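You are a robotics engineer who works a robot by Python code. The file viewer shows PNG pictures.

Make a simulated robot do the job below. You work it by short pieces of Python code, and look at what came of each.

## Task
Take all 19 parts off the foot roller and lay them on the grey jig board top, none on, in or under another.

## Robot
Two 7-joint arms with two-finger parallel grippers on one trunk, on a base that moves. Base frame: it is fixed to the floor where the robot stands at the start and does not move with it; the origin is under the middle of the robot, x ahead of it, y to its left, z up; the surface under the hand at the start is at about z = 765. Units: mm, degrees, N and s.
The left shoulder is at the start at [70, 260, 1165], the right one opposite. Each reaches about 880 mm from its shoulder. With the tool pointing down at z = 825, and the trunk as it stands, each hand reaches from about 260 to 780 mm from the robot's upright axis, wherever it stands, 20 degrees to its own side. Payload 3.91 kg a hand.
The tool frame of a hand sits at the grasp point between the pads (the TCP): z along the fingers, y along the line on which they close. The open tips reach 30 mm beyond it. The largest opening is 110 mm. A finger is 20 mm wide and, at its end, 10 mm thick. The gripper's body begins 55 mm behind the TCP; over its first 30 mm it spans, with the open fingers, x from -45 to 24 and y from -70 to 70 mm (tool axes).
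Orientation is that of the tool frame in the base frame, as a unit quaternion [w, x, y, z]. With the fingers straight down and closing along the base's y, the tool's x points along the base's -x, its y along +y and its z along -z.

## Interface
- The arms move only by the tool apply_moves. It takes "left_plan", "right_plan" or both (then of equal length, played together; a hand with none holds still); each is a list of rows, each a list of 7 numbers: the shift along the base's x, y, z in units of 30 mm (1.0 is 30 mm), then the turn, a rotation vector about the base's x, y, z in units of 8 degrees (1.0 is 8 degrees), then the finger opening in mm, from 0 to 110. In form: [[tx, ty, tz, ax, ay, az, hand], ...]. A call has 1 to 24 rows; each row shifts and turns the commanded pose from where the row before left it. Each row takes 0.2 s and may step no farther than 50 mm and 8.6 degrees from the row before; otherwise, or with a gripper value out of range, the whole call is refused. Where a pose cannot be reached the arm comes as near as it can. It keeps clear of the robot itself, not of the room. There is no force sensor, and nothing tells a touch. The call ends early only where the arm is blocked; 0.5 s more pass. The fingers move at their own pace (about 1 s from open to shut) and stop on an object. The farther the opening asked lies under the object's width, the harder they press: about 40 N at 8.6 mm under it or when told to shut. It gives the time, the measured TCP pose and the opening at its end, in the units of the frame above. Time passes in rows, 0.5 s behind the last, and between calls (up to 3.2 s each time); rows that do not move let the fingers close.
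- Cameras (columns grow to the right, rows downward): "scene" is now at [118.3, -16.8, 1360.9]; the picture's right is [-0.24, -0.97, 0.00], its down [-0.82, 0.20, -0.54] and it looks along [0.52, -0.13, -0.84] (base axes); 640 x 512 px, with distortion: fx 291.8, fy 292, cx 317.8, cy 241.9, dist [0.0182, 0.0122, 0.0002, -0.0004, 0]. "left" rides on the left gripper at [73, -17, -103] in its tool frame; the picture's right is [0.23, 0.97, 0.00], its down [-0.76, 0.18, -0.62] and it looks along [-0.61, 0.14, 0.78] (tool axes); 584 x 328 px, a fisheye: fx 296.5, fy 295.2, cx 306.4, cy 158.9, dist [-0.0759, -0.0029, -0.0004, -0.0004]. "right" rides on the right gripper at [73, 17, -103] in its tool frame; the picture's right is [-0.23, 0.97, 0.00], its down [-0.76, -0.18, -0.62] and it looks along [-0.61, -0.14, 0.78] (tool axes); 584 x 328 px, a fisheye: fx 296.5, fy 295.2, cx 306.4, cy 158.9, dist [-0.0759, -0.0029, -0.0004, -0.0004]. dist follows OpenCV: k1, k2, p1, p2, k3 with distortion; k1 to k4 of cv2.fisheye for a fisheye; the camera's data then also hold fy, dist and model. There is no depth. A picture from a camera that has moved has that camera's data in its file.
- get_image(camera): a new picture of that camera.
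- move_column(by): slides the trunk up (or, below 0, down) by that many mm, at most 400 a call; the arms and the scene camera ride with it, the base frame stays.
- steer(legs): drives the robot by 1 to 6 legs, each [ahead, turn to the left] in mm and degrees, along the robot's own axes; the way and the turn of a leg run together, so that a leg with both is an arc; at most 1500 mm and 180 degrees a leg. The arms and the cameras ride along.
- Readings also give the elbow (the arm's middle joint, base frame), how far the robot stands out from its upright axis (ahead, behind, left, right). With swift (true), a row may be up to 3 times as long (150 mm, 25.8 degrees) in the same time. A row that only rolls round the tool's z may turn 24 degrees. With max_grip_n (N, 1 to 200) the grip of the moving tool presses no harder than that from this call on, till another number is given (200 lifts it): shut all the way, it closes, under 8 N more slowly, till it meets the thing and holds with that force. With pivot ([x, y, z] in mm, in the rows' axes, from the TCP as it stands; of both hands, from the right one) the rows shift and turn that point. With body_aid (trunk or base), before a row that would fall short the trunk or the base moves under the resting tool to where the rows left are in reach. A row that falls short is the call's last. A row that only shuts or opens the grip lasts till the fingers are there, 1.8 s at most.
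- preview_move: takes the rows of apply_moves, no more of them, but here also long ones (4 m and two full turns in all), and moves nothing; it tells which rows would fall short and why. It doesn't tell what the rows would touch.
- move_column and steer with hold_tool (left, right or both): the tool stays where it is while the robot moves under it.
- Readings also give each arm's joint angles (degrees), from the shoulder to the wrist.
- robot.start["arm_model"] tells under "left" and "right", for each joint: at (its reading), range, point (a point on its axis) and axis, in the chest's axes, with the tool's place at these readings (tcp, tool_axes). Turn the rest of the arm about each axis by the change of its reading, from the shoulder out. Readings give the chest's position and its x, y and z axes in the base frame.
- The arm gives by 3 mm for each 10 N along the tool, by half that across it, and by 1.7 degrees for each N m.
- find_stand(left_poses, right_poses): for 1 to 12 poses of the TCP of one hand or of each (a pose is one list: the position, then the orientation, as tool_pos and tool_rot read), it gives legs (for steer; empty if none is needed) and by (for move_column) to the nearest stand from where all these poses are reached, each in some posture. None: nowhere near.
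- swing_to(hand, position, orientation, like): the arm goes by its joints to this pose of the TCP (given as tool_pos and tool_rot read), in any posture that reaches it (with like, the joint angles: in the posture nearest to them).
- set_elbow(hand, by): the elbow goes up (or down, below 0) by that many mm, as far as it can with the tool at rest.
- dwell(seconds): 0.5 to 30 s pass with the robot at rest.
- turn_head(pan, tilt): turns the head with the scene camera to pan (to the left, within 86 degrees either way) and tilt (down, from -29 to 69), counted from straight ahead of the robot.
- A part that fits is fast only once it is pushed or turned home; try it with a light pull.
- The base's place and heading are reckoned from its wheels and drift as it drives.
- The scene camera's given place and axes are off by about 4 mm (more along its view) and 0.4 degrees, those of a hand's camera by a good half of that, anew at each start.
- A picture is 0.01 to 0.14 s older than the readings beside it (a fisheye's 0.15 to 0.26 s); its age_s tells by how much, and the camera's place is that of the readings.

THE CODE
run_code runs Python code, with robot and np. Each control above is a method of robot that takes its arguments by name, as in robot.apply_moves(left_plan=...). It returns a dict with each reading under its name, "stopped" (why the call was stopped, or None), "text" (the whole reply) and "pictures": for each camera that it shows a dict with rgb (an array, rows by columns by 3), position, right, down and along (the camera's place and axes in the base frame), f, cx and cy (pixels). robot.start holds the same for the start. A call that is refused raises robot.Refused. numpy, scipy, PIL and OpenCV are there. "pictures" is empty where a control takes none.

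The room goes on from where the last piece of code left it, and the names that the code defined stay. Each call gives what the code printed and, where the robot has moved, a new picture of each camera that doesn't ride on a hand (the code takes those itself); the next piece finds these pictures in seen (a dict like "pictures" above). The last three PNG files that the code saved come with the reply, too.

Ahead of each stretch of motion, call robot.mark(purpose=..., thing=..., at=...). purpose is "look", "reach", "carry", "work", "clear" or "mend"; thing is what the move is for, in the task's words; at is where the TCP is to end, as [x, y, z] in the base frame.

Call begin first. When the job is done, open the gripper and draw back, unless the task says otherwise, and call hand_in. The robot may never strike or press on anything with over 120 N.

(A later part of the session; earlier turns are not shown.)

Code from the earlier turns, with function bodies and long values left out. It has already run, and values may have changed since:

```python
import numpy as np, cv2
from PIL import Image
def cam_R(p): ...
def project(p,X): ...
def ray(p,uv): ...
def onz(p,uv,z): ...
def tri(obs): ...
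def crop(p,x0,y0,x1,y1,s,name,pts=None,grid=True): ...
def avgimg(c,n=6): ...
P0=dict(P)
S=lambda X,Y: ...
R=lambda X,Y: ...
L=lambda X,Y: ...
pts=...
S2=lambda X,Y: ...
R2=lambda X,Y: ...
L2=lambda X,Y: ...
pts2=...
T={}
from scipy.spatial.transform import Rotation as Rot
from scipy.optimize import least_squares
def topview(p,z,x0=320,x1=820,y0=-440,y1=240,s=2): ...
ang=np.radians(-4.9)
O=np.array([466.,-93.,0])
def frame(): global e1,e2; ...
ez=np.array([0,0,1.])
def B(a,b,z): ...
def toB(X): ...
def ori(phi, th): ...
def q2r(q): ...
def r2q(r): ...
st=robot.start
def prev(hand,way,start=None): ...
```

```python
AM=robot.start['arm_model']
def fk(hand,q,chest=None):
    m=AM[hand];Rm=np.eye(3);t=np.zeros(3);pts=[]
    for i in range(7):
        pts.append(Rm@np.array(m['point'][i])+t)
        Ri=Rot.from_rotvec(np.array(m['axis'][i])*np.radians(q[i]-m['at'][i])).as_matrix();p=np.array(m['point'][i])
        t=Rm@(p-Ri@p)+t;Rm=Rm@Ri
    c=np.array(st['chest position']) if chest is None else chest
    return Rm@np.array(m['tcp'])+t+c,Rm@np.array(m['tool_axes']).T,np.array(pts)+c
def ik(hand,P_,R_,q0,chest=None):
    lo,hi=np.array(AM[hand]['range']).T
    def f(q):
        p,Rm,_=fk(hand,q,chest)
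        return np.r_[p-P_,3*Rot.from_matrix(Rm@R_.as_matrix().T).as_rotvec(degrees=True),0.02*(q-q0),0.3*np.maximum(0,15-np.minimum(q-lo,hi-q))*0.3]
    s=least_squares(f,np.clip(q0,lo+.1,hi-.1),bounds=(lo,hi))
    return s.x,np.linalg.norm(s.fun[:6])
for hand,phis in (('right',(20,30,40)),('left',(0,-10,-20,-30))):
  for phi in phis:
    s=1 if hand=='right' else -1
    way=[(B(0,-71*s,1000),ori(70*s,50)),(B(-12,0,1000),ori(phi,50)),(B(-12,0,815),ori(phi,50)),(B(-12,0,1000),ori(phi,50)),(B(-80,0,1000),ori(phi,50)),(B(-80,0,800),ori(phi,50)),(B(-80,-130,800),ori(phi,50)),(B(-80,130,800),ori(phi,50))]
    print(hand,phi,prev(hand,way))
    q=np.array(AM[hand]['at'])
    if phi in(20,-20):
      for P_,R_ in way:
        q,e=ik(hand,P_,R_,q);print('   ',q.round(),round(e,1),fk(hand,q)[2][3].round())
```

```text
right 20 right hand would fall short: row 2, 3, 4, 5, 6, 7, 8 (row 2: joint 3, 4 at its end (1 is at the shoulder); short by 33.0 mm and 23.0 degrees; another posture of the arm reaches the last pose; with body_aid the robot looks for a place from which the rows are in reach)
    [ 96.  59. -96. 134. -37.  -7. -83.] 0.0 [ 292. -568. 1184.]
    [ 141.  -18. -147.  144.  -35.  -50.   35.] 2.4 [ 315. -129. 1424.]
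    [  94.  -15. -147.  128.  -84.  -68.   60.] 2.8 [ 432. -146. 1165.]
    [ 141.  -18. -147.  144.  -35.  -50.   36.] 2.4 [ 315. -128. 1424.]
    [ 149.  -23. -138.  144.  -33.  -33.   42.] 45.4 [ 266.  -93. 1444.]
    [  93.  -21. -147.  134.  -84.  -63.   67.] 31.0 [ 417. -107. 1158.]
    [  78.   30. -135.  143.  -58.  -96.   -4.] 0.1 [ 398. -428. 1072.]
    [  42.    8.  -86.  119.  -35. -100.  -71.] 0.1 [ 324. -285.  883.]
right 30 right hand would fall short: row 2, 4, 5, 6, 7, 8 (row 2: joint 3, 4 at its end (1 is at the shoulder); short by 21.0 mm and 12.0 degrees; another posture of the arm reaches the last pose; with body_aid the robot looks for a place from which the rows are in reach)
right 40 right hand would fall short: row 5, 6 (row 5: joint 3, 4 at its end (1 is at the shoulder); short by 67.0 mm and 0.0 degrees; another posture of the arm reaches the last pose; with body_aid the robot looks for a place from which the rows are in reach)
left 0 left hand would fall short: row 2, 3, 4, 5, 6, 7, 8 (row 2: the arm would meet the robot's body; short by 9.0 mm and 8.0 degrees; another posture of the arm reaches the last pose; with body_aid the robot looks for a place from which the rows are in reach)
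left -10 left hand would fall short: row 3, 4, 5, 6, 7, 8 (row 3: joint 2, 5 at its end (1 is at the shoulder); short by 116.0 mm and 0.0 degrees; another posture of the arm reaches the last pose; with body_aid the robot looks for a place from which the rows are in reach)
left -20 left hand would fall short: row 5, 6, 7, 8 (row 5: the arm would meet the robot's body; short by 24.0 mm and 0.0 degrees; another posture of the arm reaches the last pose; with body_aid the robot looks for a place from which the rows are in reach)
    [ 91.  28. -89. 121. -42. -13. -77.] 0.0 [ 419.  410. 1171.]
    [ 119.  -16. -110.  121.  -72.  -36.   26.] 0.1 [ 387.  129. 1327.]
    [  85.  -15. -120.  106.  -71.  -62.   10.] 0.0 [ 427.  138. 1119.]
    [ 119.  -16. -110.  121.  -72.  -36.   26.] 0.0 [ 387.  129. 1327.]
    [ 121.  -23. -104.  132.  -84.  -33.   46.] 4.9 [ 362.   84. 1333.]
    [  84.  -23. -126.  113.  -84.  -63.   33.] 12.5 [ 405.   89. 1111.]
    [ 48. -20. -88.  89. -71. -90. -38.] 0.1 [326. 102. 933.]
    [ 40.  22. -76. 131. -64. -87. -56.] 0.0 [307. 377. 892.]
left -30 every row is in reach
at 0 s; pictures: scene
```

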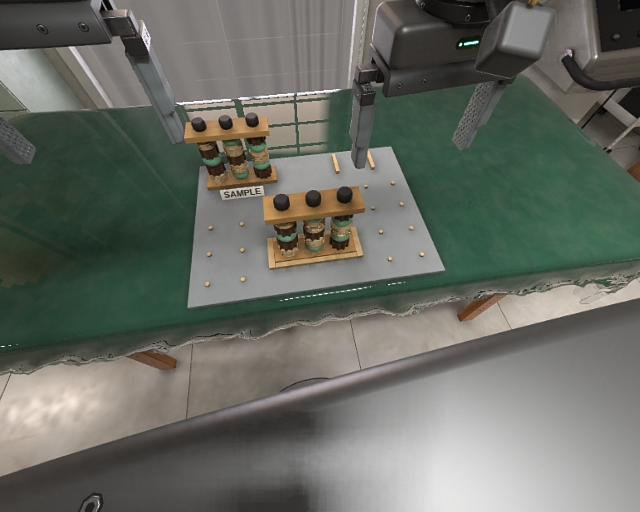

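```python
def short(t): return 'OK' if 'every row' in t else t[t.find('row'):][:110]
for hand,phis in (('right',(10,18)),('left',(-10,-18))):
  s=1 if hand=='right' else -1
  for dx,dz in ((0,80),(0,160),(80,0),(120,0),(60,80)):
    for phi in phis:
      sh=np.array([dx,0,-dz])
      way=[(B(0,-71*s,1000),ori(70*s,50)),(B(-12,0,1000),ori(phi,50)),(B(-12,0,815),ori(phi,50)),(B(-12,0,1000),ori(phi,50)),(B(-80,0,1000),ori(phi,50)),(B(-80,0,800),ori(phi,50)),(B(-80,-130,800),ori(phi,50)),(B(-80,130,800),ori(phi,50))]
      print(hand,dx,dz,phi,short(prev(hand,[(p+sh,r) for p,r in way])))
```

```text
right 0 80 10 row 2, 3, 4, 5, 6, 7, 8 (row 2: the arm would meet the robot's body; short by 9.0 mm and 8.0 degrees; another 
right 0 80 18 row 3, 4, 5, 6, 7, 8 (row 3: joint 2, 3, 5 at its end (1 is at the shoulder); short by 149.0 mm and 0.0 degree
right 0 160 10 row 2, 3 (row 2: the arm can't take that pose from this posture; short by 22.0 mm and 18.0 degrees; another po
right 0 160 18 row 2, 3, 7 (row 2: the arm can't take that pose from this posture; short by 15.0 mm and 10.0 degrees; another
right 80 0 10 row 7, 8 (row 7: joint 3, 5 at its end (1 is at the shoulder); short by 132.0 mm and 1.0 degrees; another post
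right 80 0 18 row 7 (row 7: joint 3, 5 at its end (1 is at the shoulder); short by 22.0 mm and 0.0 degrees; another posture 
right 120 0 10 OK
right 120 0 18 OK
right 60 80 10 row 5, 6, 7, 8 (row 5: the arm would meet the robot's body; short by 8.0 mm and 0.0 degrees; another posture o
right 60 80 18 row 6, 7, 8 (row 6: the arm would meet the robot's body; short by 199.0 mm and 0.0 degrees; another posture of
left 0 80 -10 row 3, 4, 5, 6, 7, 8 (row 3: joint 2, 5 at its end (1 is at the shoulder); short by 186.0 mm and 1.0 degrees; 
left 0 80 -18 row 5, 6, 7, 8 (row 5: joint 2, 5 at its end (1 is at the shoulder); short by 42.0 mm and 0.0 degrees; another
left 0 160 -10 row 7 (row 7: the arm would meet the robot's body; short by 74.0 mm and 0.0 degrees; another posture of the ar
left 0 160 -18 row 7 (row 7: the arm would meet the robot's body; short by 50.0 mm and 0.0 degrees; another posture of the ar
left 80 0 -10 row 5, 6, 7, 8 (row 5: the arm would meet the other arm; short by 58.0 mm and 0.0 degrees; another posture of 
left 80 0 -18 OK
left 120 0 -10 row 5, 6, 7, 8 (row 5: the arm would meet the other arm; short by 12.0 mm and 0.0 degrees; another posture of 
left 120 0 -18 OK
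left 60 80 -10 row 5, 6, 7 (row 5: the arm would meet the other arm; short by 65.0 mm and 0.0 degrees; another posture of the
left 60 80 -18 OK
at 0 s; pictures: scene
```

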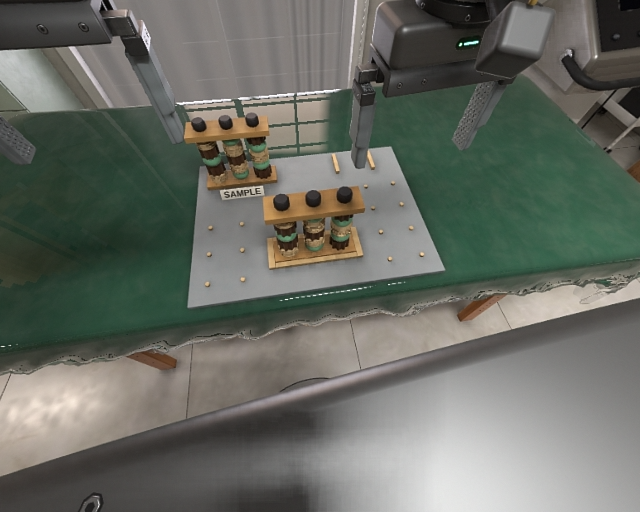

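```python
def snap(c,n=4):
    ims=[];pos=[];ax=[];tp=[];tr=[]
    for i in range(n):
        r=robot.get_image(camera=c);p=r['pictures'][c];ims.append(p['rgb'].astype(float))
    p=dict(p);p['rgb']=np.clip(np.mean(ims,0),0,255).astype(np.uint8);p['cam']=c
    p['read']={k:v for k,v in r.items() if k not in('pictures','text')}
    return p
for c in ['scene','left','right']: P0[c]=snap(c)
print(P0['right']['read'])
def fingerpts(hand,rd):
    w=rd[hand+'_gripper_width']/2
    loc=np.array([[x,s*(w+t),30] for s in(-1,1) for x in(-10,10) for t in(0,10)]+[[x,s*w,0] for s in(-1,1) for x in(-10,10)])
    return q2r(rd[hand+'_tool_rot']).apply(loc)+np.array(rd[hand+'_tool_pos'])
crop(P0['right'],150,70,480,200,4,'r.png',fingerpts('right',st))
crop(P0['left'],140,60,470,190,4,'l.png',fingerpts('left',st))
crop(P0['scene'],330,0,570,180,6,'g.png',np.r_[fingerpts('right',st),[P0['right']['position']]])
for h in('left','right'):
    Rt=q2r(st[h+'_tool_rot']);print(h,Rt.inv().apply(P0[h]['position']-st[h+'_tool_pos']),Rt.inv().apply(cam_R(P0[h])))
```

```text
{'stopped': None, 'taken': ''}
left [  72.7  -16.3 -102. ] [[ 0.2266  0.974  -0.001 ]
 [-0.7624  0.1767 -0.6224]
 [-0.6061  0.1418  0.7827]]
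right [  72.49548481   15.10451519 -102.31519097] [[-2.26702599e-01  9.74002599e-01 -9.85948028e-05]
 [-7.61847234e-01 -1.77352766e-01 -6.23033506e-01]
 [-6.06836466e-01 -1.41163534e-01  7.82234473e-01]]
at 0 s; pictures: r.png, l.png, g.png
```

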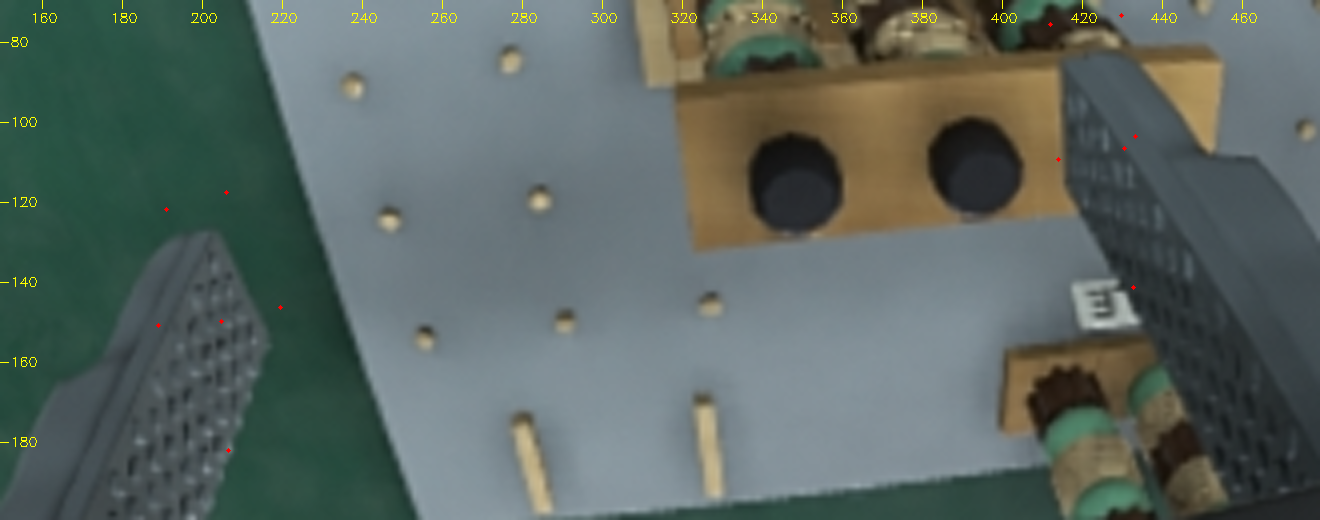

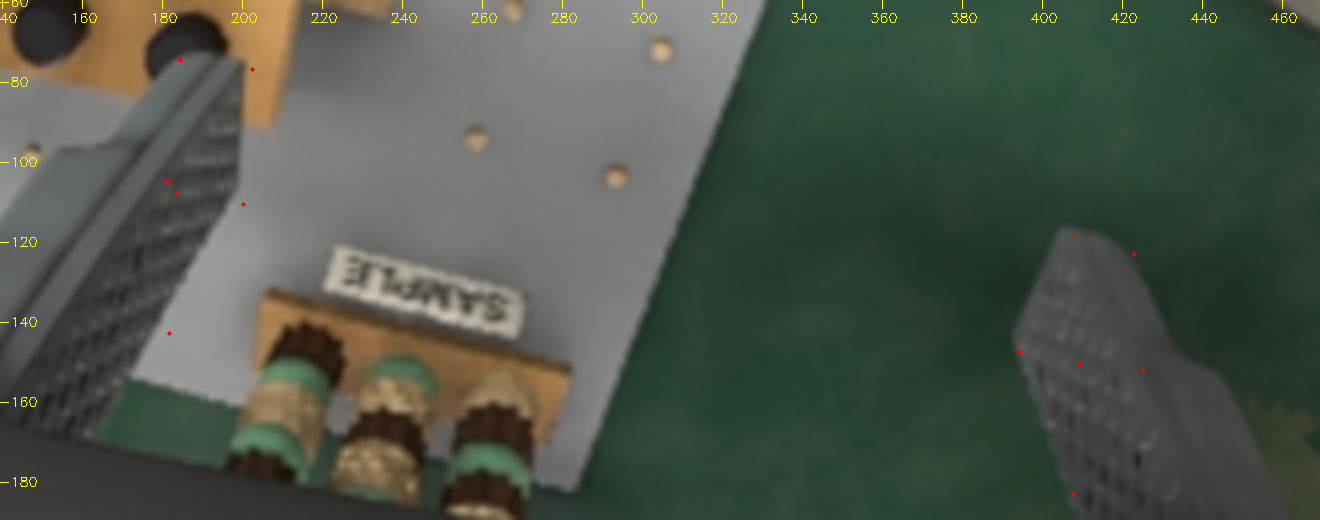

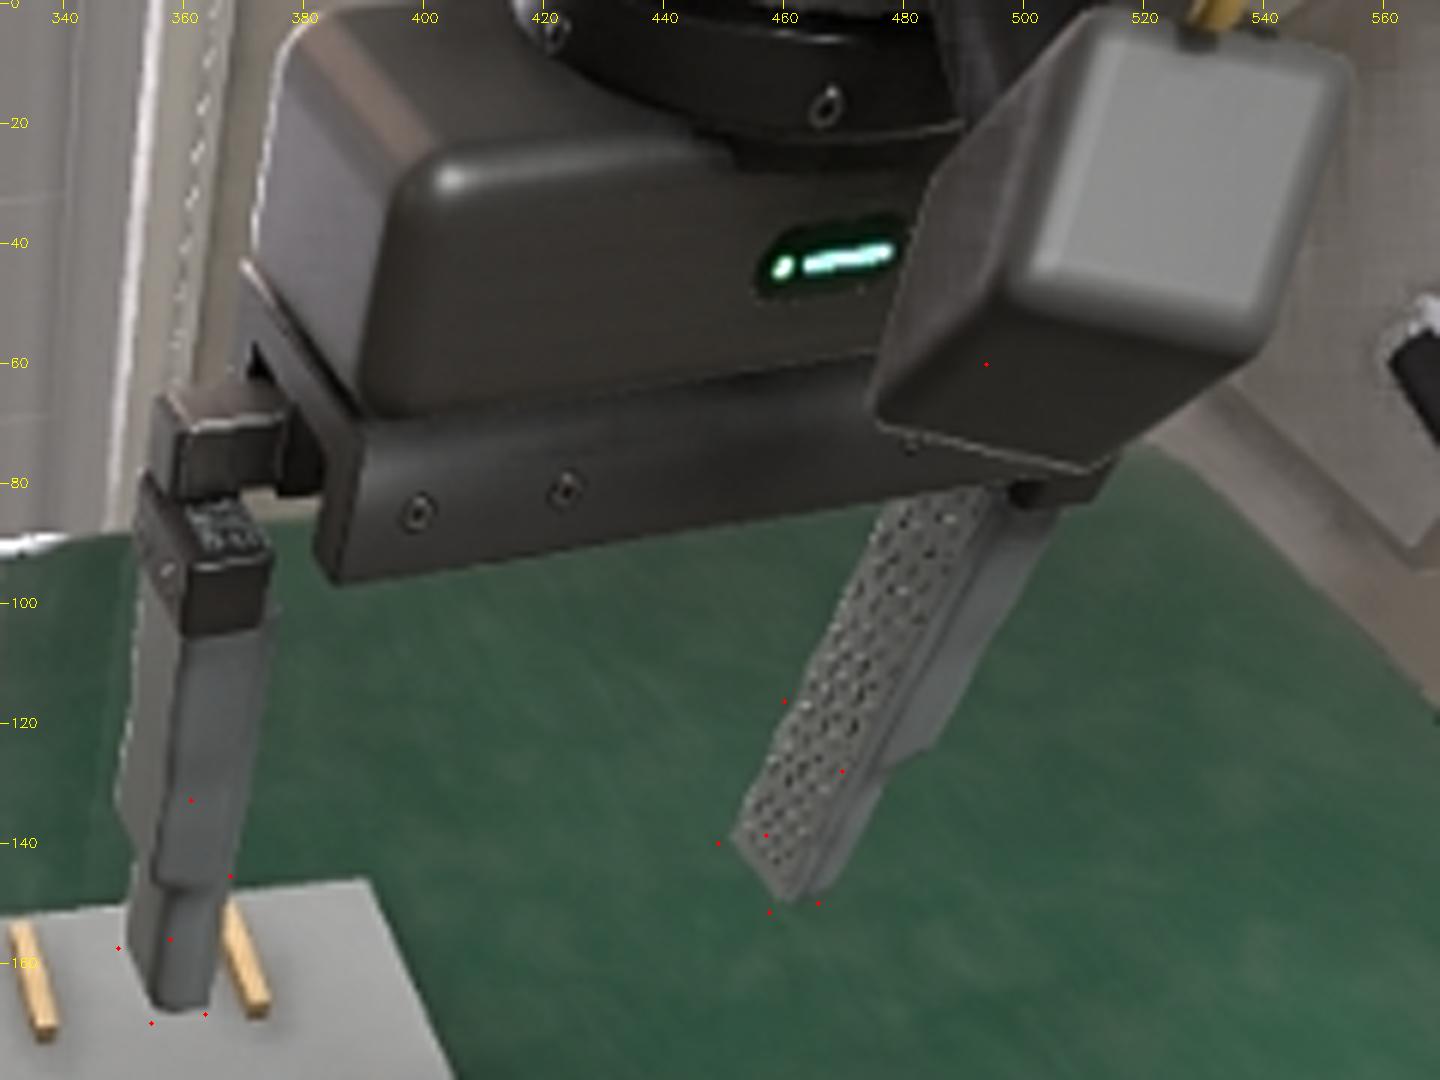

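```python
from scipy.spatial.transform import Slerp
CMD={h:[np.array(st[h+'_tool_pos'],float),q2r(st[h+'_tool_rot'])] for h in('left','right')}
CMD['left'][1]=CMD['right'][1]=q2r([0,0,1,0])
GR={'left':110,'right':110}
def plan(hand,way,n=None,acc=500.,wmax=40.,start=None):
    """way: list of (pos,rot,speed mm/s,blend radius); returns poses per row"""
    p0,r0=start or CMD[hand]
    Ps=[p0]+[np.array(w[0],float) for w in way];Rs=[r0]+[w[1] for w in way]
    N=len(way);sl=Slerp(np.arange(N+1),Rot.concatenate(Rs))
    Ls=[max(np.linalg.norm(Ps[i+1]-Ps[i]),1e-6) for i in range(N)]
    rad=[0]+[min(way[i][3],Ls[i]*(.95 if i==0 else .5),Ls[i+1]*(.95 if i==N-2 else .5)) for i in range(N-1)]+[0]
    lin=lambda u:np.array([np.interp(u,np.arange(N+1),np.array(Ps)[:,k]) for k in range(3)]).T
    pts=[];us=[];vs=[]
    for i in range(N):
        a=i+rad[i]/Ls[i];b=i+1-rad[i+1]/Ls[i]
        u=np.linspace(a,b,60);pts+=list(lin(u));us+=list(u);vs+=[way[i][2]]*60
        if i<N-1 and rad[i+1]>0:
            c=i+1+rad[i+1]/Ls[i+1];A,Bm,C=lin(np.array([b,i+1,c]))
            for t in np.linspace(0,1,30)[1:-1]:
                pts.append((1-t)**2*A+2*t*(1-t)*Bm+t*t*C);us.append((1-t)**2*b+2*t*(1-t)*(i+1)+t*t*c);vs.append(way[i][2]*(1-t)+way[i+1][2]*t)
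    pts=np.array(pts);us=np.clip(us,0,N);rs=sl(us)
    dp=np.linalg.norm(np.diff(pts,axis=0),axis=1);da=np.degrees((rs[1:]*rs[:-1].inv()).magnitude())
    vs=np.array(vs,float);ds=np.maximum(np.maximum(dp,da/wmax*vs[1:]),1e-9);v=vs.copy();v[0]=v[-1]=0
    for i in range(1,len(v)): v[i]=min(v[i],np.sqrt(v[i-1]**2+2*acc*ds[i-1]))
    for i in range(len(v)-2,-1,-1): v[i]=min(v[i],np.sqrt(v[i+1]**2+2*acc*ds[i]))
    t=np.r_[0,np.cumsum(ds/np.maximum((v[1:]+v[:-1])/2,1e-3))]
    n0=int(np.ceil(t[-1]/.2));n=max(n or 0,n0,1)
    tt=np.linspace(0,t[-1],n+1)[1:]
    Pp=np.array([np.interp(tt,t,pts[:,k]) for k in range(3)]).T;Pp[-1]=Ps[-1]
    return Pp,sl(np.clip(np.interp(tt,t,us),0,N))
def torows(hand,pl,g,start=None):
    p,r=start or CMD[hand];rows=[];g=np.broadcast_to(g,len(pl[0]))
    for i in range(len(pl[0])):
        rows.append([float(x) for x in list((pl[0][i]-p)/30)+list((pl[1][i]*r.inv()).as_rotvec(degrees=True)/8)+[g[i]]]);p,r=pl[0][i],pl[1][i]
    return rows
def report(r,hands=('left','right')):
    for h in hands:
        d=np.array(r[h+'_tool_pos'])-CMD[h][0];a=(q2r(r[h+'_tool_rot'])*CMD[h][1].inv()).as_rotvec(degrees=True)
        print(h,'B',toB(r[h+'_tool_pos']).round(1),'err',d.round(1),a.round(2),'w',r[h+'_gripper_width'],'q',np.round(r[h+'_joint angles']),'elb',np.round(r[h+'_elbow']))
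    print('t',r['t'],'stopped',r['stopped'],'chest',r['chest position'])
def run(plans,grips,check=True,**kw):
    global st
    rows={h+'_plan':torows(h,pl,grips[h]) for h,pl in plans.items()}
    if check:
        t=robot.preview_move(**rows)['text']
        if 'every row is in reach' not in t: raise RuntimeError(t)
    r=robot.apply_moves(**rows,**kw);st=r
    for h,pl in plans.items():
        CMD[h]=[pl[0][-1].copy(),pl[1][len(pl[0])-1]];GR[h]=float(np.ravel(grips[h])[-1])
    report(r,list(plans))
    if r['stopped']: print(r['text']);raise RuntimeError('stopped')
    return r
def go(hand,way,g=None,n=None,**kw):
    pl=plan(hand,way,n);g=GR[hand] if g is None else g
    if callable(g): g=g(pl)
    return run({hand:pl},{hand:g},**kw)
VIEWS=[]
def look(c,tag='',n=4):
    p=snap(c,n);p['st']={k:v for k,v in st.items() if k not in('pictures','text','arm_model')};p['tag']=tag;VIEWS.append(p);return p
for c in('scene','left','right'):
    P0[c]['st']={k:v for k,v in st.items() if k not in('pictures','text','arm_model')};P0[c]['tag']='start';VIEWS.append(P0[c])
wr=[(B(-15,-30,1080),ori(112,0),180,60),(B(0,59,1030),ori(90,0),150,0)]
wl=[(B(-65,240,1010),ori(-70,50),160,0)]
n=max(len(plan('right',wr)[0]),len(plan('left',wl)[0]));print(n)
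pr,pl_=plan('right',wr,n),plan('left',wl,n)
print(robot.preview_move(left_plan=torows('left',pl_,110),right_plan=torows('right',pr,60))['text'])
robot.mark(purpose='reach',thing='left cap of the foot roller',at=[float(x) for x in B(0,59,1030)])
r=run({'right':pr,'left':pl_},{'right':np.linspace(105,52,n),'left':np.linspace(105,60,n)})
print(r.keys())
a=look('right','hover');b=look('left','wait');c=look('scene','hover')
crop(a,0,0,584,328,2,'r.png');crop(b,0,0,584,328,2,'l.png')
```

```text
16
every row is in reach
right B [-4.0000e-01  5.9700e+01  1.0318e+03] err [-0.3  0.7  1.8] [-0.41 -0.06 -0.04] w 52.0 q [ 121.    4. -108.  102.  -68.   27.  -77.] elb [ 399. -258. 1353.]
left B [ -64.3  239.7 1011.9] err [ 0.7 -0.4  1.9] [-0.14  0.08  0.1 ] w 60.2 q [ 99.  59. -98. 137. -37.  -0. -86.] elb [ 287.  570. 1195.]
t 3.8 stopped None chest [0.1, -0.1, 1164.9]
dict_keys(['stopped', 'text', 't', 'left_tool_pos', 'left_tool_rot', 'left_gripper_width', 'left_joint angles', 'left_elbow', 'right_tool_pos', 'right_tool_rot', 'right_gripper_width', 'right_joint angles', 'right_elbow', "left joints allow a turn about the tool's z of", "right joints allow a turn about the tool's z of", 'trunk travel left (down, up)', 'robot x, y, heading', 'stands out', 'chest position', 'chest axes', 'head pan, tilt', 'pictures'])
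at 4 s; pictures: scene, r.png, l.png
```

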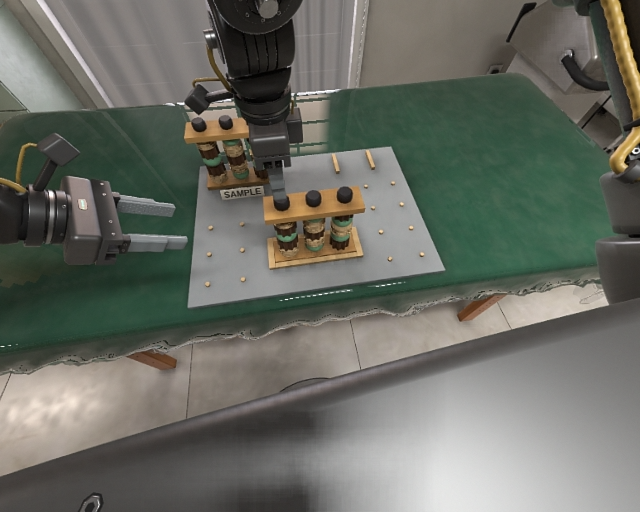

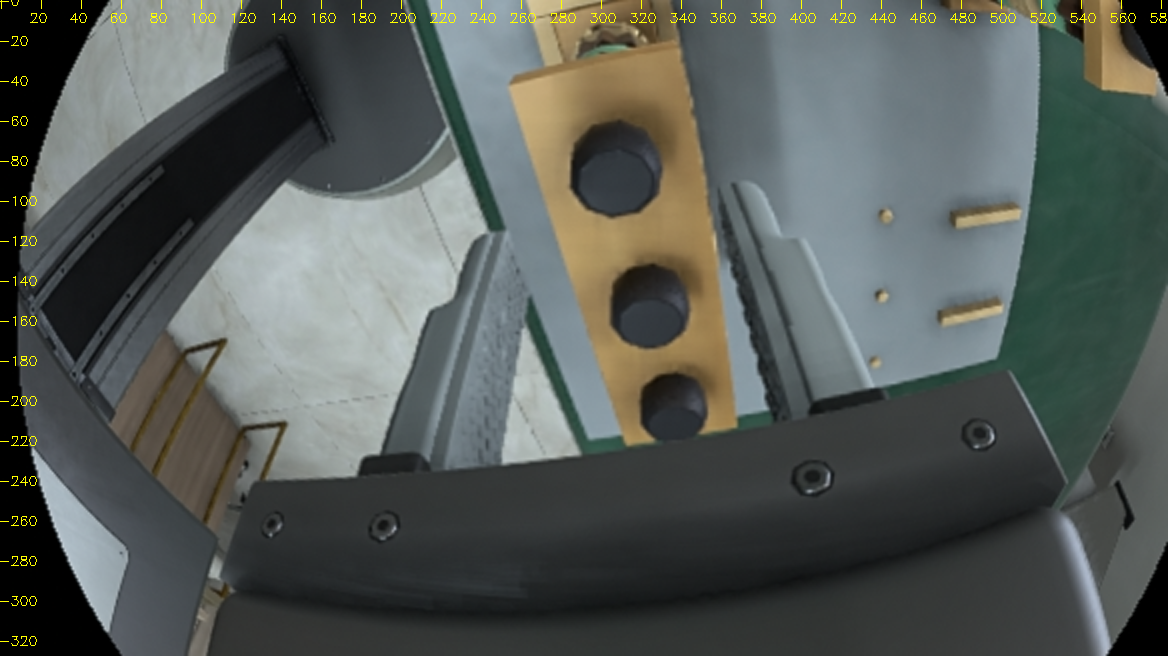

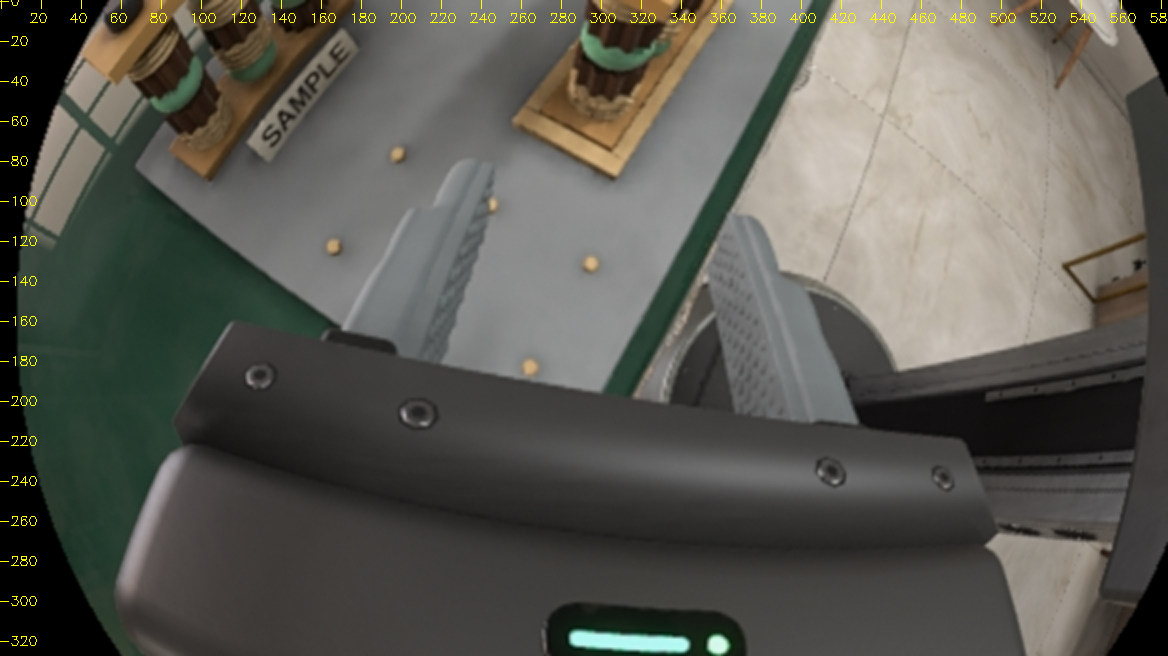

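```python
crop(a,220,0,400,120,8,'r.png');crop(a,220,110,400,230,8,'r2.png');crop(b,220,0,400,150,7,'l.png')
print(robot.get_image(camera='right')['text'])
```

```text
taken
at 4 s; pictures: r.png, r2.png, l.png
```

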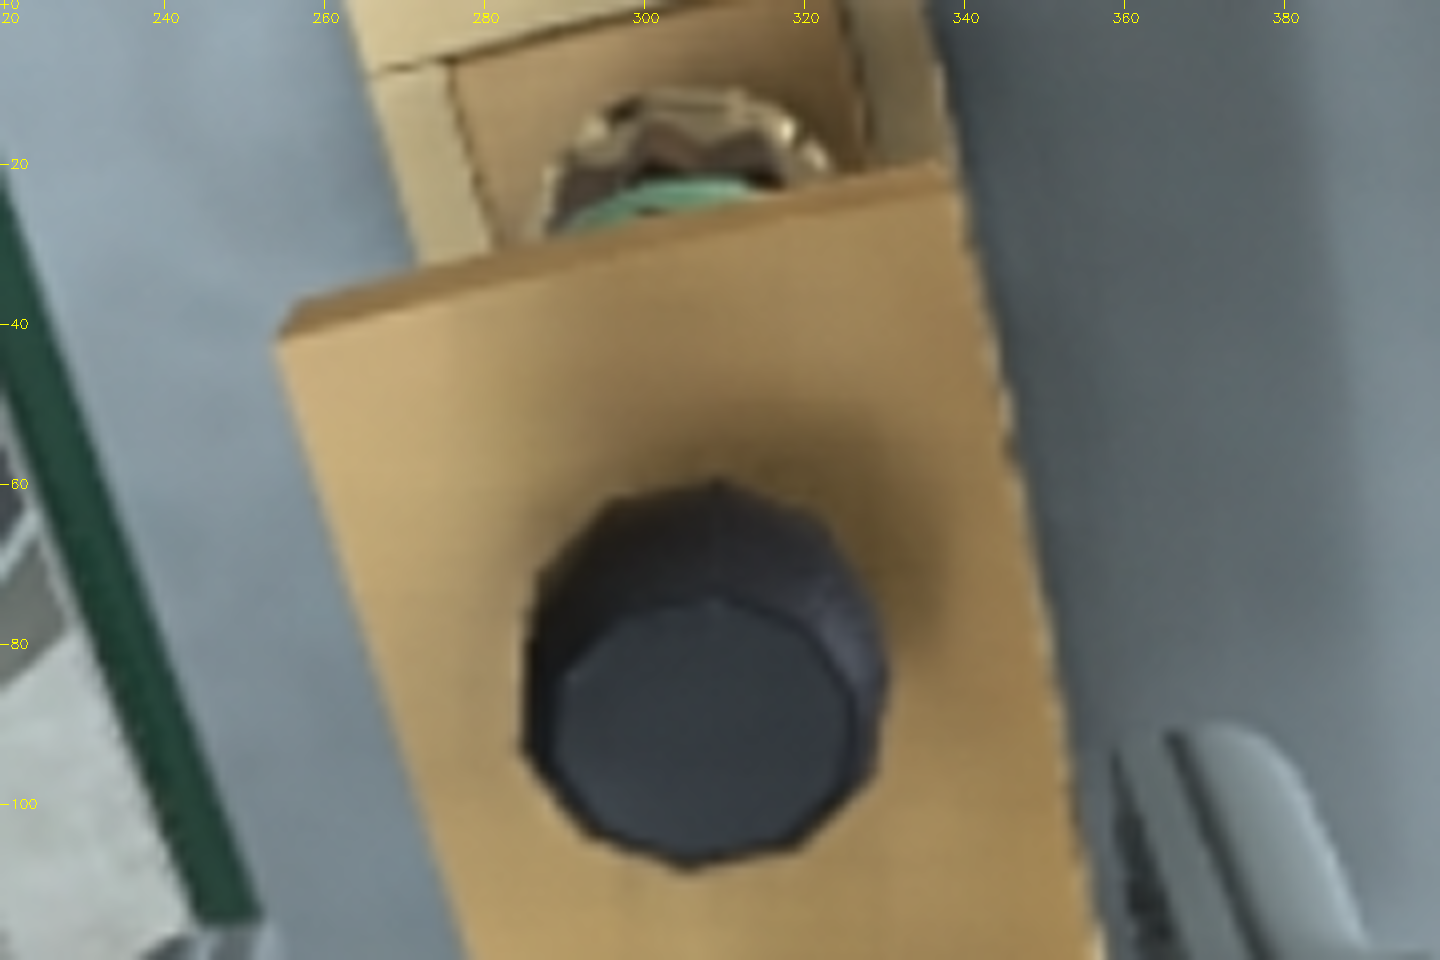

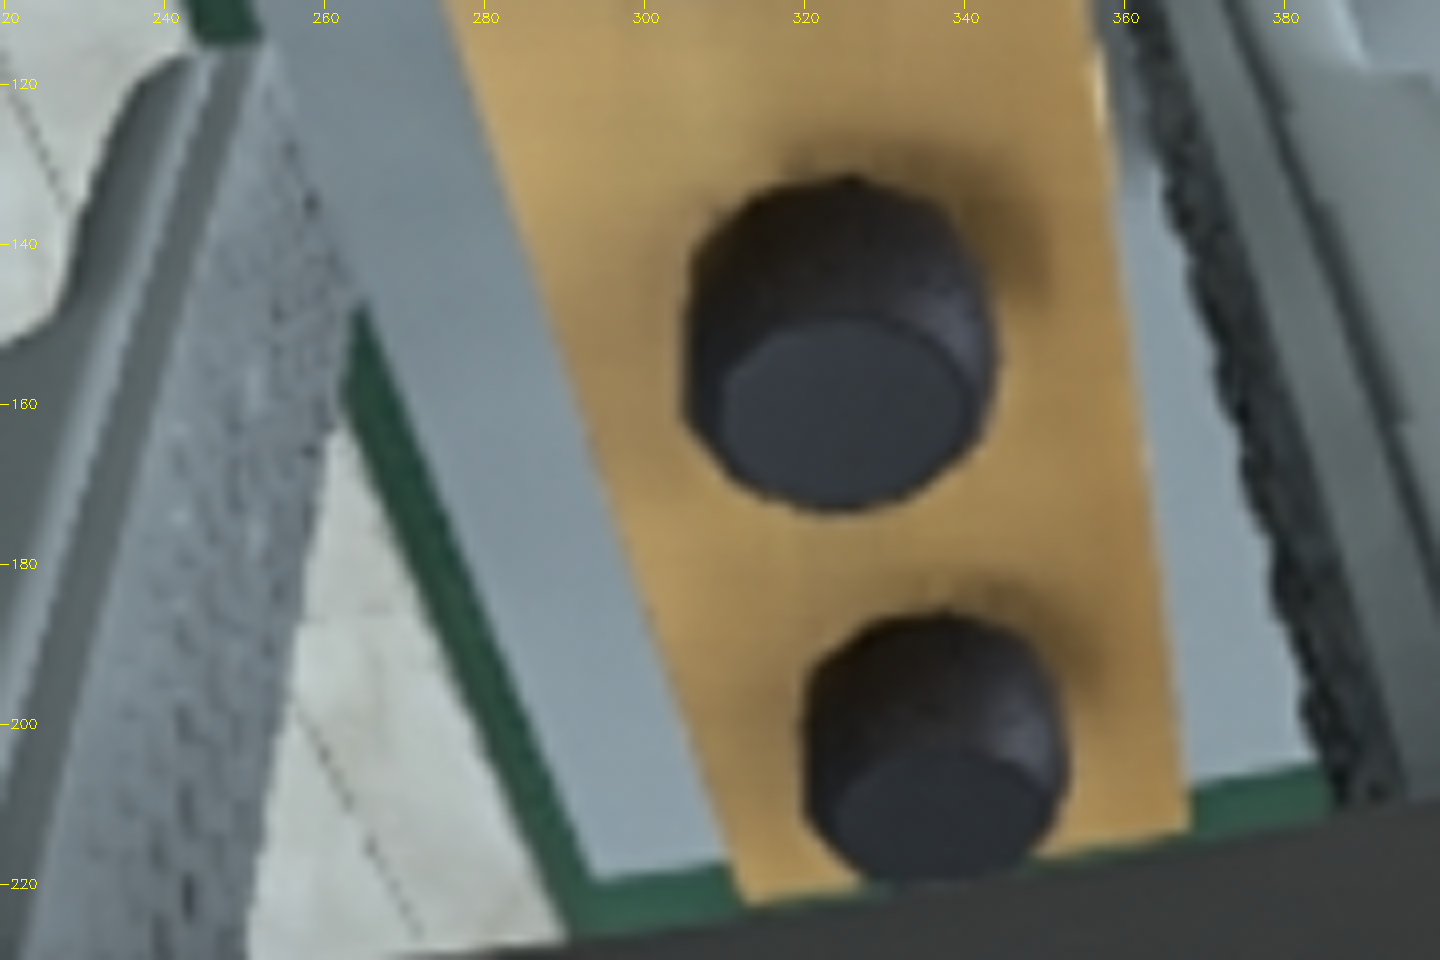

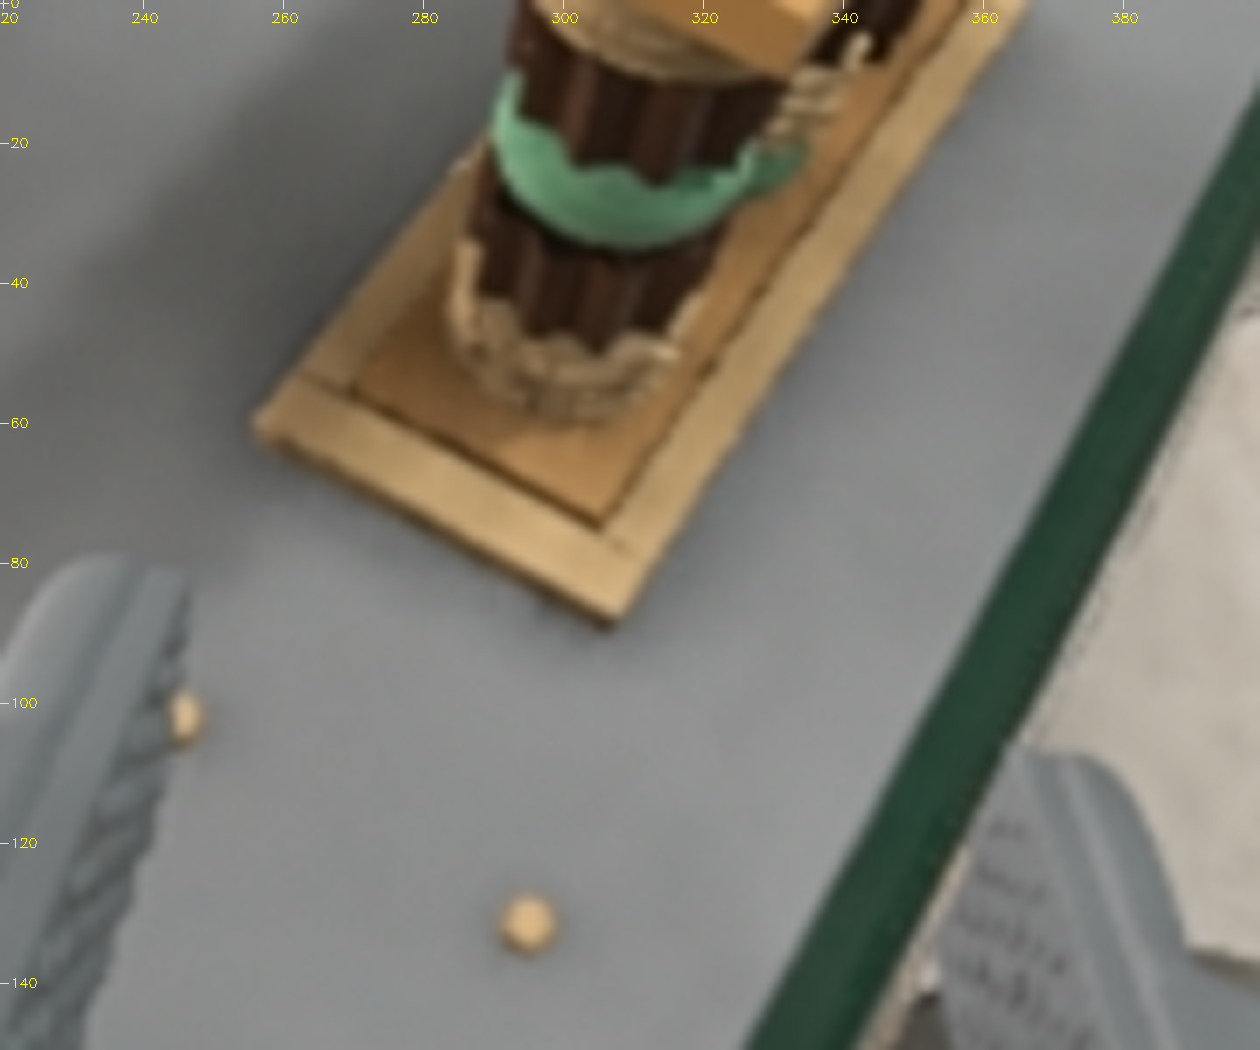

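```python
def corr(p,d,dv=None):
    q=dict(p);Rc=cam_R(p);u,_,vt=np.linalg.svd(Rc);Rc=u@vt
    d=np.array(d,float)+(0 if dv is None else dv)
    q['position']=p['position']+d[:3]@Rc
    Rn=Rot.from_rotvec(d[3:],degrees=True).as_matrix().T@Rc
    q['right'],q['down'],q['along']=Rn;return q
def refine_peg(p,uv,r=5):
    uv=np.array(uv,float)
    for it in range(3):
        x,y=np.round(uv).astype(int)
        if y-r<0 or x-r<0 or y+r>=p['rgb'].shape[0]: return None
        w=p['rgb'][y-r:y+r+1,x-r:x+r+1].astype(float);f=w[...,0]*1.5-w[...,2]*.5
        bg=np.median(np.r_[f[0],f[-1],f[:,0],f[:,-1]]);f=f-bg;f=np.clip(f-.35*f.max(),0,None)
        yy,xx=np.mgrid[-r:r+1,-r:r+1];uv=np.array([x+(f*xx).sum()/f.sum(),y+(f*yy).sum()/f.sum()])
    return uv
M0=dict(ox=466,oy=-93,ang=-4.9,zb=768,zp=776,pa=-56,pp=75,pbl=165,pbr=-166,nl=107,nw=40,nz=783,il=94,iw=29,
 bl=93,bw=28,bz=940,bt=15,ba=0,bb=0,bang=0,cp=59,cz=962,ca=0,cb=0,an=-101,af=320,bL=279,bR=-284,fz=30,fx=10)
PRI=dict(ba=1,bb=1,bang=.5,ca=1,cb=1,fz=.7,fx=.5)
pegidx={'p1':(0,'l',1),'p2':(0,'l',0),'p3':(1,'l',1),'p4':(1,'l',0),'p5':(2,'l',1),'p6':(2,'l',0),'q1':(0,'r',1),'q2':(0,'r',0),'q3':(1,'r',1),'q4':(1,'r',0),'q5':(2,'r',1),'q6':(2,'r',0),'q7':(3,'r',1),'q8':(3,'r',0),'q9':(3,'r',-1)}
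def mpoint(m,k):
    sg={'n':-1,'f':1,'l':1,'r':-1}
    if k in pegidx:
        i,s,j=pegidx[k];l=(m['pa']+i*m['pp'],m['pbl']+j*m['pp'] if s=='l' else m['pbr']-j*m['pp'],m['zp'])
    elif k[:4] in('bar_','barb'):
        a_,b_=sg[k[-2]]*m['bw'],sg[k[-1]]*m['bl'];t=np.radians(m['bang'])
        l=(a_-t*b_+m['ba'],b_+t*a_+m['bb'],m['bz']-(m['bt'] if k[3]=='b' else 0))
    elif k[:3]=='fr_': l=(sg[k[-2]]*m['nw'],sg[k[-1]]*m['nl'],m['nz'])
    elif k[:3]=='in_': l=(sg[k[-2]]*m['iw'],sg[k[-1]]*m['il'],m['nz'])
    elif k[:3]=='cap': l=(m['ca'],m['cb']+{'L':1,'M':0,'R':-1}[k[3]]*m['cp'],m['cz'])
    elif k[:2]=='b_': l=(m['an'] if k[2]=='n' else m['af'],m['bL'] if k[3]=='l' else m['bR'],m['zb'])
    elif k[:3]=='axl': l=(m[k+'a'],m[k+'b'],m['az'])
    else: l=(m[k+'a'],m[k+'b'],m[k+'z'])
    t=np.radians(m['ang']);c_,s_=np.cos(t),np.sin(t)
    return np.array([m['ox']+c_*l[0]-s_*l[1],m['oy']+s_*l[0]+c_*l[1],l[2]])
OBS=[]  # (view index,key,uv,sigma)
vi=lambda p:[i for i,v in enumerate(VIEWS) if v is p][0]
cams={'scene':0,'left':1,'right':2}
for k,o in list(pts.items())+list(pts2.items()):
    if k.startswith('rail'): continue
    for p,uv in o:
        i=0 if p['model']!='fisheye' else (1 if p['position'][1]>0 else 2)
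        if k in pegidx:
            if k=='q9' and i==1: continue
            uv=refine_peg(VIEWS[i],uv,4)
            if uv is None: continue
        OBS.append((i,k,np.array(uv),.35 if k in pegidx else .5))
def add(p,x0,y0,s,d,sig=.5):
    for k,(X,Y) in d.items():
        uv=np.array([x0+X/s-.5,y0+Y/s-.5])
        if k in pegidx: uv=refine_peg(p,uv,6)
        OBS.append((vi(p),k,uv,sig))
add(VIEWS[0],250,175,10,{'capL':(313,230),'barb_nl':(160,500),'barb_nr':(1140,375),'in_nl':(255,875),'in_nr':(1068,762)})
add(VIEWS[2],290,30,8,{'in_nr':(202,212),'in_nl':(1030,152)})
add(VIEWS[1],90,0,8,{'in_nr':(512,143),'in_nl':(1182,255),'in_fl':(1135,465)})
add(VIEWS[2],150,70,4,{'F-+':(215,231),'F--':(269,343),'F++':(1062,60),'F+-':(1066,186)},.6)
add(VIEWS[1],140,60,4,{'F-+':(244,62),'F--':(238,188),'F++':(1062,228),'F+-':(1012,338)},.6)
add(a,220,0,8,{'bar_nl':(273,345),'bar_fl':(958,190),'barb_nl':(297,301),'barb_fl':(934,160),'in_nl':(447,62),'capL':(704,730),'F++':(1110,738)})
add(a,220,110,8,{'capM':(843,411),'b_nr':(594,882),'F-+':(264,42),'F--':(360,295),'bar_fr':(1191,830),'bar_nr':(745,908)},.6)
add(a,0,0,2,{'q9':(886,215),'q8':(882,296),'q7':(875,362),'b_fr':(997,358)})
add(b,220,0,7,{'fr_fl':(250,420),'fr_nl':(621,615),'in_fl':(352,392),'in_nl':(603,526),'F-+':(191,572),'F++':(1008,748),'F+-':(935,940)})
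add(b,0,0,2,{'p6':(398,154),'p5':(334,246),'p2':(591,263),'p1':(530,367),'b_fl':(135,166)})
CAL={c:np.zeros(6) for c in cams};M=dict(M0)
def ba(verbose=True):
    global M,CAL,DV
    ks=list(M);nv=sorted({o[0] for o in OBS if VIEWS[o[0]]['cam']!='scene'})
    x0=np.r_[[M[k] for k in ks],np.concatenate([CAL[c] for c in cams]),np.zeros(6*len(nv))]
    by={}
    for o in OBS: by.setdefault(o[0],[]).append(o)
    def un(x):
        m=dict(zip(ks,x));cal={c:x[len(ks)+6*i:len(ks)+6*i+6] for c,i in cams.items()}
        return m,cal,{v:x[len(ks)+18+6*j:len(ks)+24+6*j] for j,v in enumerate(nv)}
    def f(x,det=False):
        m,cal,dv=un(x);res=[];D=[]
        for v,os in by.items():
            p=VIEWS[v];q=corr(p,cal[p['cam']],dv.get(v));q0=corr(p,cal[p['cam']])
            Xs=[]
            for _,k,uv,s in os:
                if k[0]=='F':
                    h=p['cam'];rd=p['st'];sy=1 if k[1]=='+' else -1;sx=1 if k[2]=='+' else -1
                    X=q2r(rd[h+'_tool_rot']).apply([sx*m['fx'],sy*rd[h+'_gripper_width']/2,m['fz']])+rd[h+'_tool_pos']
                    X=((X-q0['position'])@cam_R(q0).T)@cam_R(q)+q['position']
                else: X=mpoint(m,k)
                Xs.append(X)
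            e=project(q,Xs)-np.array([o[2] for o in os]);res+=list((e/np.array([o[3] for o in os])[:,None]).ravel())
            D+=[(v,o[1],e[i].round(1)) for i,o in enumerate(os)]
        if det: return D
        for c in cams: res+=list(cal[c]/(np.array([3,3,4,.4,.4,.4])))
        for v in nv: res+=list(dv[v]/np.array([.35,.35,.35,.08,.08,.08]))
        res+=[(m[k]-M0[k])/PRI.get(k,50) for k in ks]
        return np.array(res)
    s=least_squares(f,x0,loss='soft_l1',f_scale=1.5);M,CAL,DV=un(s.x)
    sd=np.sqrt(np.diag(np.linalg.inv(s.jac.T@s.jac)))
    if verbose:
        print('rms',np.sqrt(np.mean(s.fun**2)));print({k:(round(float(M[k]),2),round(float(sd[i]),2)) for i,k in enumerate(ks)})
        for c,i in cams.items(): print(c,CAL[c].round(2),sd[len(ks)+6*i:len(ks)+6*i+6].round(2))
        print([d for d in f(s.x,True) if np.abs(d[2]).max()>.9])
ba()
C=lambda p:corr(p,CAL[p['cam']])
```

```text
rms 1.1372045373657658
{'ox': (466.16, 0.54), 'oy': (-92.86, 0.57), 'ang': (-5.01, 0.12), 'zb': (776.91, 1.84), 'zp': (781.77, 1.41), 'pa': (-54.8, 0.39), 'pp': (75.39, 0.23), 'pbl': (165.34, 0.47), 'pbr': (-165.66, 0.6), 'nl': (106.46, 0.39), 'nw': (40.14, 0.35), 'nz': (786.98, 1.29), 'il': (92.19, 0.42), 'iw': (27.77, 0.35), 'bl': (92.21, 0.3), 'bw': (28.25, 0.18), 'bz': (941.56, 0.97), 'bt': (13.69, 0.89), 'ba': (-0.0, 0.39), 'bb': (-0.14, 0.35), 'bang': (-0.12, 0.11), 'cp': (57.83, 0.36), 'cz': (962.24, 0.97), 'ca': (-0.02, 0.41), 'cb': (-0.07, 0.39), 'an': (-100.14, 0.68), 'af': (319.02, 1.74), 'bL': (279.52, 0.94), 'bR': (-279.71, 1.25), 'fz': (29.5, 0.7), 'fx': (9.55, 0.14)}
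scene [-0.87  2.19  1.83  0.22  0.06  0.09] [1.3  1.47 1.3  0.13 0.12 0.11]
left [ 3.13  1.52 -2.87 -0.34 -0.26 -0.18] [0.44 0.62 0.88 0.11 0.12 0.11]
right [-1.64 -4.28  2.28 -0.11  0.26 -0.04] [0.49 0.6  0.91 0.11 0.12 0.11]
[(2, 'F-+', array([ 2.9, -1.8])), (2, 'F--', array([ 2.6, -2.1])), (2, 'F++', array([ 1.4, -0.8])), (2, 'F+-', array([ 1.7, -0. ])), (1, 'bar_nl', array([-1.5,  0.5])), (1, 'F++', array([-2.6, -0.1])), (1, 'F+-', array([-2.6, -0.4])), (3, 'F++', array([-3.8,  3.9])), (3, 'F-+', array([-1.5,  2.1])), (3, 'F--', array([-2. ,  0.2])), (3, 'bar_nr', array([ 0.1, -1. ])), (4, 'F-+', array([3., 0.])), (4, 'F++', array([ 1.5, -1.1]))]
at 4 s; pictures: none, as the robot has not moved
```

```python
def relmount(p):
    h=p['cam'];rd=p['st'];Rt=q2r(rd[h+'_tool_rot'])
    return Rt.inv().apply(p['position']-rd[h+'_tool_pos']).round(2),(Rt.inv()*Rot.from_matrix(cam_R(p).T)).as_rotvec(degrees=True).round(2)
for p in VIEWS:
    if p['cam']!='scene': print(p['cam'],p['tag'],relmount(p),p['position'],p['st'][p['cam']+'_tool_pos'])
    else: print(p['position'],p['along'])
for i in range(3):
    p=robot.get_image(camera='right')['pictures']['right'];print(p['position'],p['along'],p['age_s'])
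print(st['pictures'].keys(), seen['scene']['position'])
```

```text
[ 118.3  -16.8 1360.9] [ 0.5226 -0.1288 -0.8428]
left start (array([  72.7,  -16.3, -102. ]), array([-32.49, -25.73,  73.83])) [ 296.6   98.7 1316.7] [369.3, 115.0, 1214.7]
right start (array([  72.5 ,   15.1 , -102.32]), array([-27.41, -34.51,  98.73])) [ 271.8 -161.  1271.3] [344.5, -175.9, 1169.1]
right hover (array([  73.11,   18.08, -101.48]), array([-27.43, -34.4 ,  98.9 ])) [ 494.9   38.5 1132.8] [470.7, -33.5, 1031.8]
left wait (array([  71.83,  -17.93, -101.4 ]), array([-32.49, -25.9 ,  73.76])) [ 431.6  186.7 1132. ] [422.4, 151.3, 1011.9]
[ 118.2  -16.6 1361.2] [ 0.5227 -0.1289 -0.8427]
[ 494.9   38.5 1132.8] [-0.1914 -0.5971 -0.779 ] 0.176
[ 494.9   38.5 1132.8] [-0.1914 -0.5971 -0.779 ] 0.176
[ 494.9   38.5 1132.8] [-0.1914 -0.5971 -0.779 ] 0.176
dict_keys([]) [ 118.2  -16.6 1361.2]
at 4 s; pictures: none, as the robot has not moved
```

```python
def nommount(h):
    s=1 if h=='right' else -1
    # mean of both hands, mirrored
    Rs=[]
    for p in VIEWS:
        if p['cam']=='scene': continue
        Rt=q2r(p['st'][p['cam']+'_tool_rot']);A=Rt.inv().apply(cam_R(p))
        if p['cam']!=h: A=A*np.array([1,-1,1]);A[0]*=-1
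        Rs.append(A)
    A=np.mean(Rs,0);u,_,vt=np.linalg.svd(A);A=u@vt
    return np.array([72.7,s*16.8,-102.6]),A
NOM={h:nommount(h) for h in('left','right')}
def toolcam(p,cal):
    t,A=NOM[p['cam']];q=dict(p);q['position']=t;q['right'],q['down'],q['along']=A;return corr(q,cal)
def ba(verbose=True,sv=.8,sr=.12):
    global M,CAL,DV
    ks=list(M);nv=sorted({o[0] for o in OBS if VIEWS[o[0]]['cam']!='scene'})
    x0=np.r_[[M[k] for k in ks],np.concatenate([CAL[c] for c in cams]),np.concatenate([DV.get(v,np.zeros(6)) for v in nv])]
    by={}
    for o in OBS: by.setdefault(o[0],[]).append(o)
    def un(x):
        m=dict(zip(ks,x));cal={c:x[len(ks)+6*i:len(ks)+6*i+6] for c,i in cams.items()}
        return m,cal,{v:x[len(ks)+18+6*j:len(ks)+24+6*j] for j,v in enumerate(nv)}
    def f(x,det=False):
        m,cal,dv=un(x);res=[];D=[]
        for v,os in by.items():
            p=VIEWS[v]
            for fin in(0,1):
                oo=[o for o in os if (o[1][0]=='F')==fin]
                if not oo: continue
                if fin:
                    q=toolcam(p,cal[p['cam']]);w=p['st'][p['cam']+'_gripper_width']/2+m['fo']
                    Xs=[[(1 if o[1][2]=='+' else -1)*m['fx'],(1 if o[1][1]=='+' else -1)*w,m['fz']] for o in oo]
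                else:
                    q=corr(p,cal[p['cam']],dv.get(v));Xs=[mpoint(m,o[1]) for o in oo]
                e=project(q,Xs)-np.array([o[2] for o in oo]);res+=list((e/np.array([o[3] for o in oo])[:,None]).ravel())
                if det: D+=[(v,o[1],e[i].round(1)) for i,o in enumerate(oo)]
        if det: return D
        for c in cams: res+=list(cal[c]/(np.array([3,3,4,.4,.4,.4])))
        for v in nv: res+=list(dv[v]/np.array([sv]*3+[sr]*3))
        res+=[(m[k]-M0[k])/PRI.get(k,50) for k in ks]
        return np.array(res)
    s=least_squares(f,x0,loss='soft_l1',f_scale=1.5);M,CAL,DV=un(s.x)
    sd=np.sqrt(np.diag(np.linalg.inv(s.jac.T@s.jac)))
    if verbose:
        print('rms',np.sqrt(np.mean(s.fun**2)));print({k:(round(float(M[k]),2),round(float(sd[i]),2)) for i,k in enumerate(ks)})
        for c,i in cams.items(): print(c,CAL[c].round(2),sd[len(ks)+6*i:len(ks)+6*i+6].round(2))
        print([d for d in f(s.x,True) if np.abs(d[2]).max()>.9])
M0['fo']=M['fo']=0;PRI['fo']=.5
ba()
def C(p):
    i=[j for j,v in enumerate(VIEWS) if v is p]
    return corr(p,CAL[p['cam']],DV.get(i[0]) if i else None)
def truetool(p,q=None):
    q=q or C(p);tc=toolcam(p,CAL[p['cam']]);Rt=cam_R(q).T@cam_R(tc)
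    return q['position']-Rt@tc['position'],Rot.from_matrix(Rt)
for i,p in enumerate(VIEWS):
    if i in DV:
        t,r_=truetool(p);h=p['cam'];print(h,p['tag'],'dv',(DV[i][:3]@cam_R(p)).round(1),DV[i][3:].round(2),'true-read',(t-p['st'][h+'_tool_pos']).round(1),(r_*q2r(p['st'][h+'_tool_rot']).inv()).as_rotvec(degrees=True).round(2))
```

```text
rms 0.596982405804611
{'ox': (465.74, 0.75), 'oy': (-93.08, 0.8), 'ang': (-5.17, 0.12), 'zb': (776.11, 2.28), 'zp': (780.85, 1.9), 'pa': (-54.74, 0.41), 'pp': (75.38, 0.31), 'pbl': (165.4, 0.63), 'pbr': (-165.72, 0.75), 'nl': (106.49, 0.48), 'nw': (40.12, 0.37), 'nz': (786.21, 1.77), 'il': (92.23, 0.48), 'iw': (27.78, 0.36), 'bl': (92.19, 0.37), 'bw': (28.23, 0.19), 'bz': (941.14, 1.28), 'bt': (13.81, 0.89), 'ba': (0.01, 0.41), 'bb': (-0.11, 0.36), 'bang': (-0.12, 0.12), 'cp': (57.88, 0.38), 'cz': (961.83, 1.25), 'ca': (0.0, 0.43), 'cb': (-0.06, 0.4), 'an': (-100.18, 0.72), 'af': (318.87, 2.02), 'bL': (279.57, 1.19), 'bR': (-279.71, 1.48), 'fz': (29.52, 0.72), 'fx': (9.64, 0.13), 'fo': (0.6, 0.24)}
scene [-1.47  2.21  2.15  0.16  0.14  0.21] [1.35 1.52 1.56 0.13 0.12 0.11]
left [ 2.48  1.38 -2.27 -0.3  -0.17  0.  ] [0.44 0.66 1.01 0.15 0.15 0.11]
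right [-1.47 -4.42  2.63 -0.05  0.09  0.1 ] [0.37 0.6  0.98 0.13 0.13 0.11]
[(1, 'bar_nl', array([-1.2,  0.5])), (3, 'F++', array([0.2, 1.3])), (3, 'F--', array([-0.1, -1.5])), (4, 'F+-', array([-0.4,  1.2]))]
left start dv [ 0.2 -0.9  1. ] [ 0.01 -0.09 -0.01] true-read [ 0.2 -0.5  0.4] [ 0.01  0.04 -0.08]
right start dv [0.1 0.4 0.1] [-0.02 -0.01 -0.03] true-read [ 0.4 -1.4 -0.2] [-0.06 -0.02  0.05]
right hover dv [-0.3  0.  -0.3] [-0.01  0.05 -0.06] true-read [ 1.2  0.3 -1.5] [ 0.02 -0.11 -0.01]
left wait dv [-0.   0.2 -0.6] [-0.08 -0.    0.03] true-read [ 1.1  0.5 -2.1] [ 0.15  0.01 -0.04]
at 4 s; pictures: none, as the robot has not moved
```

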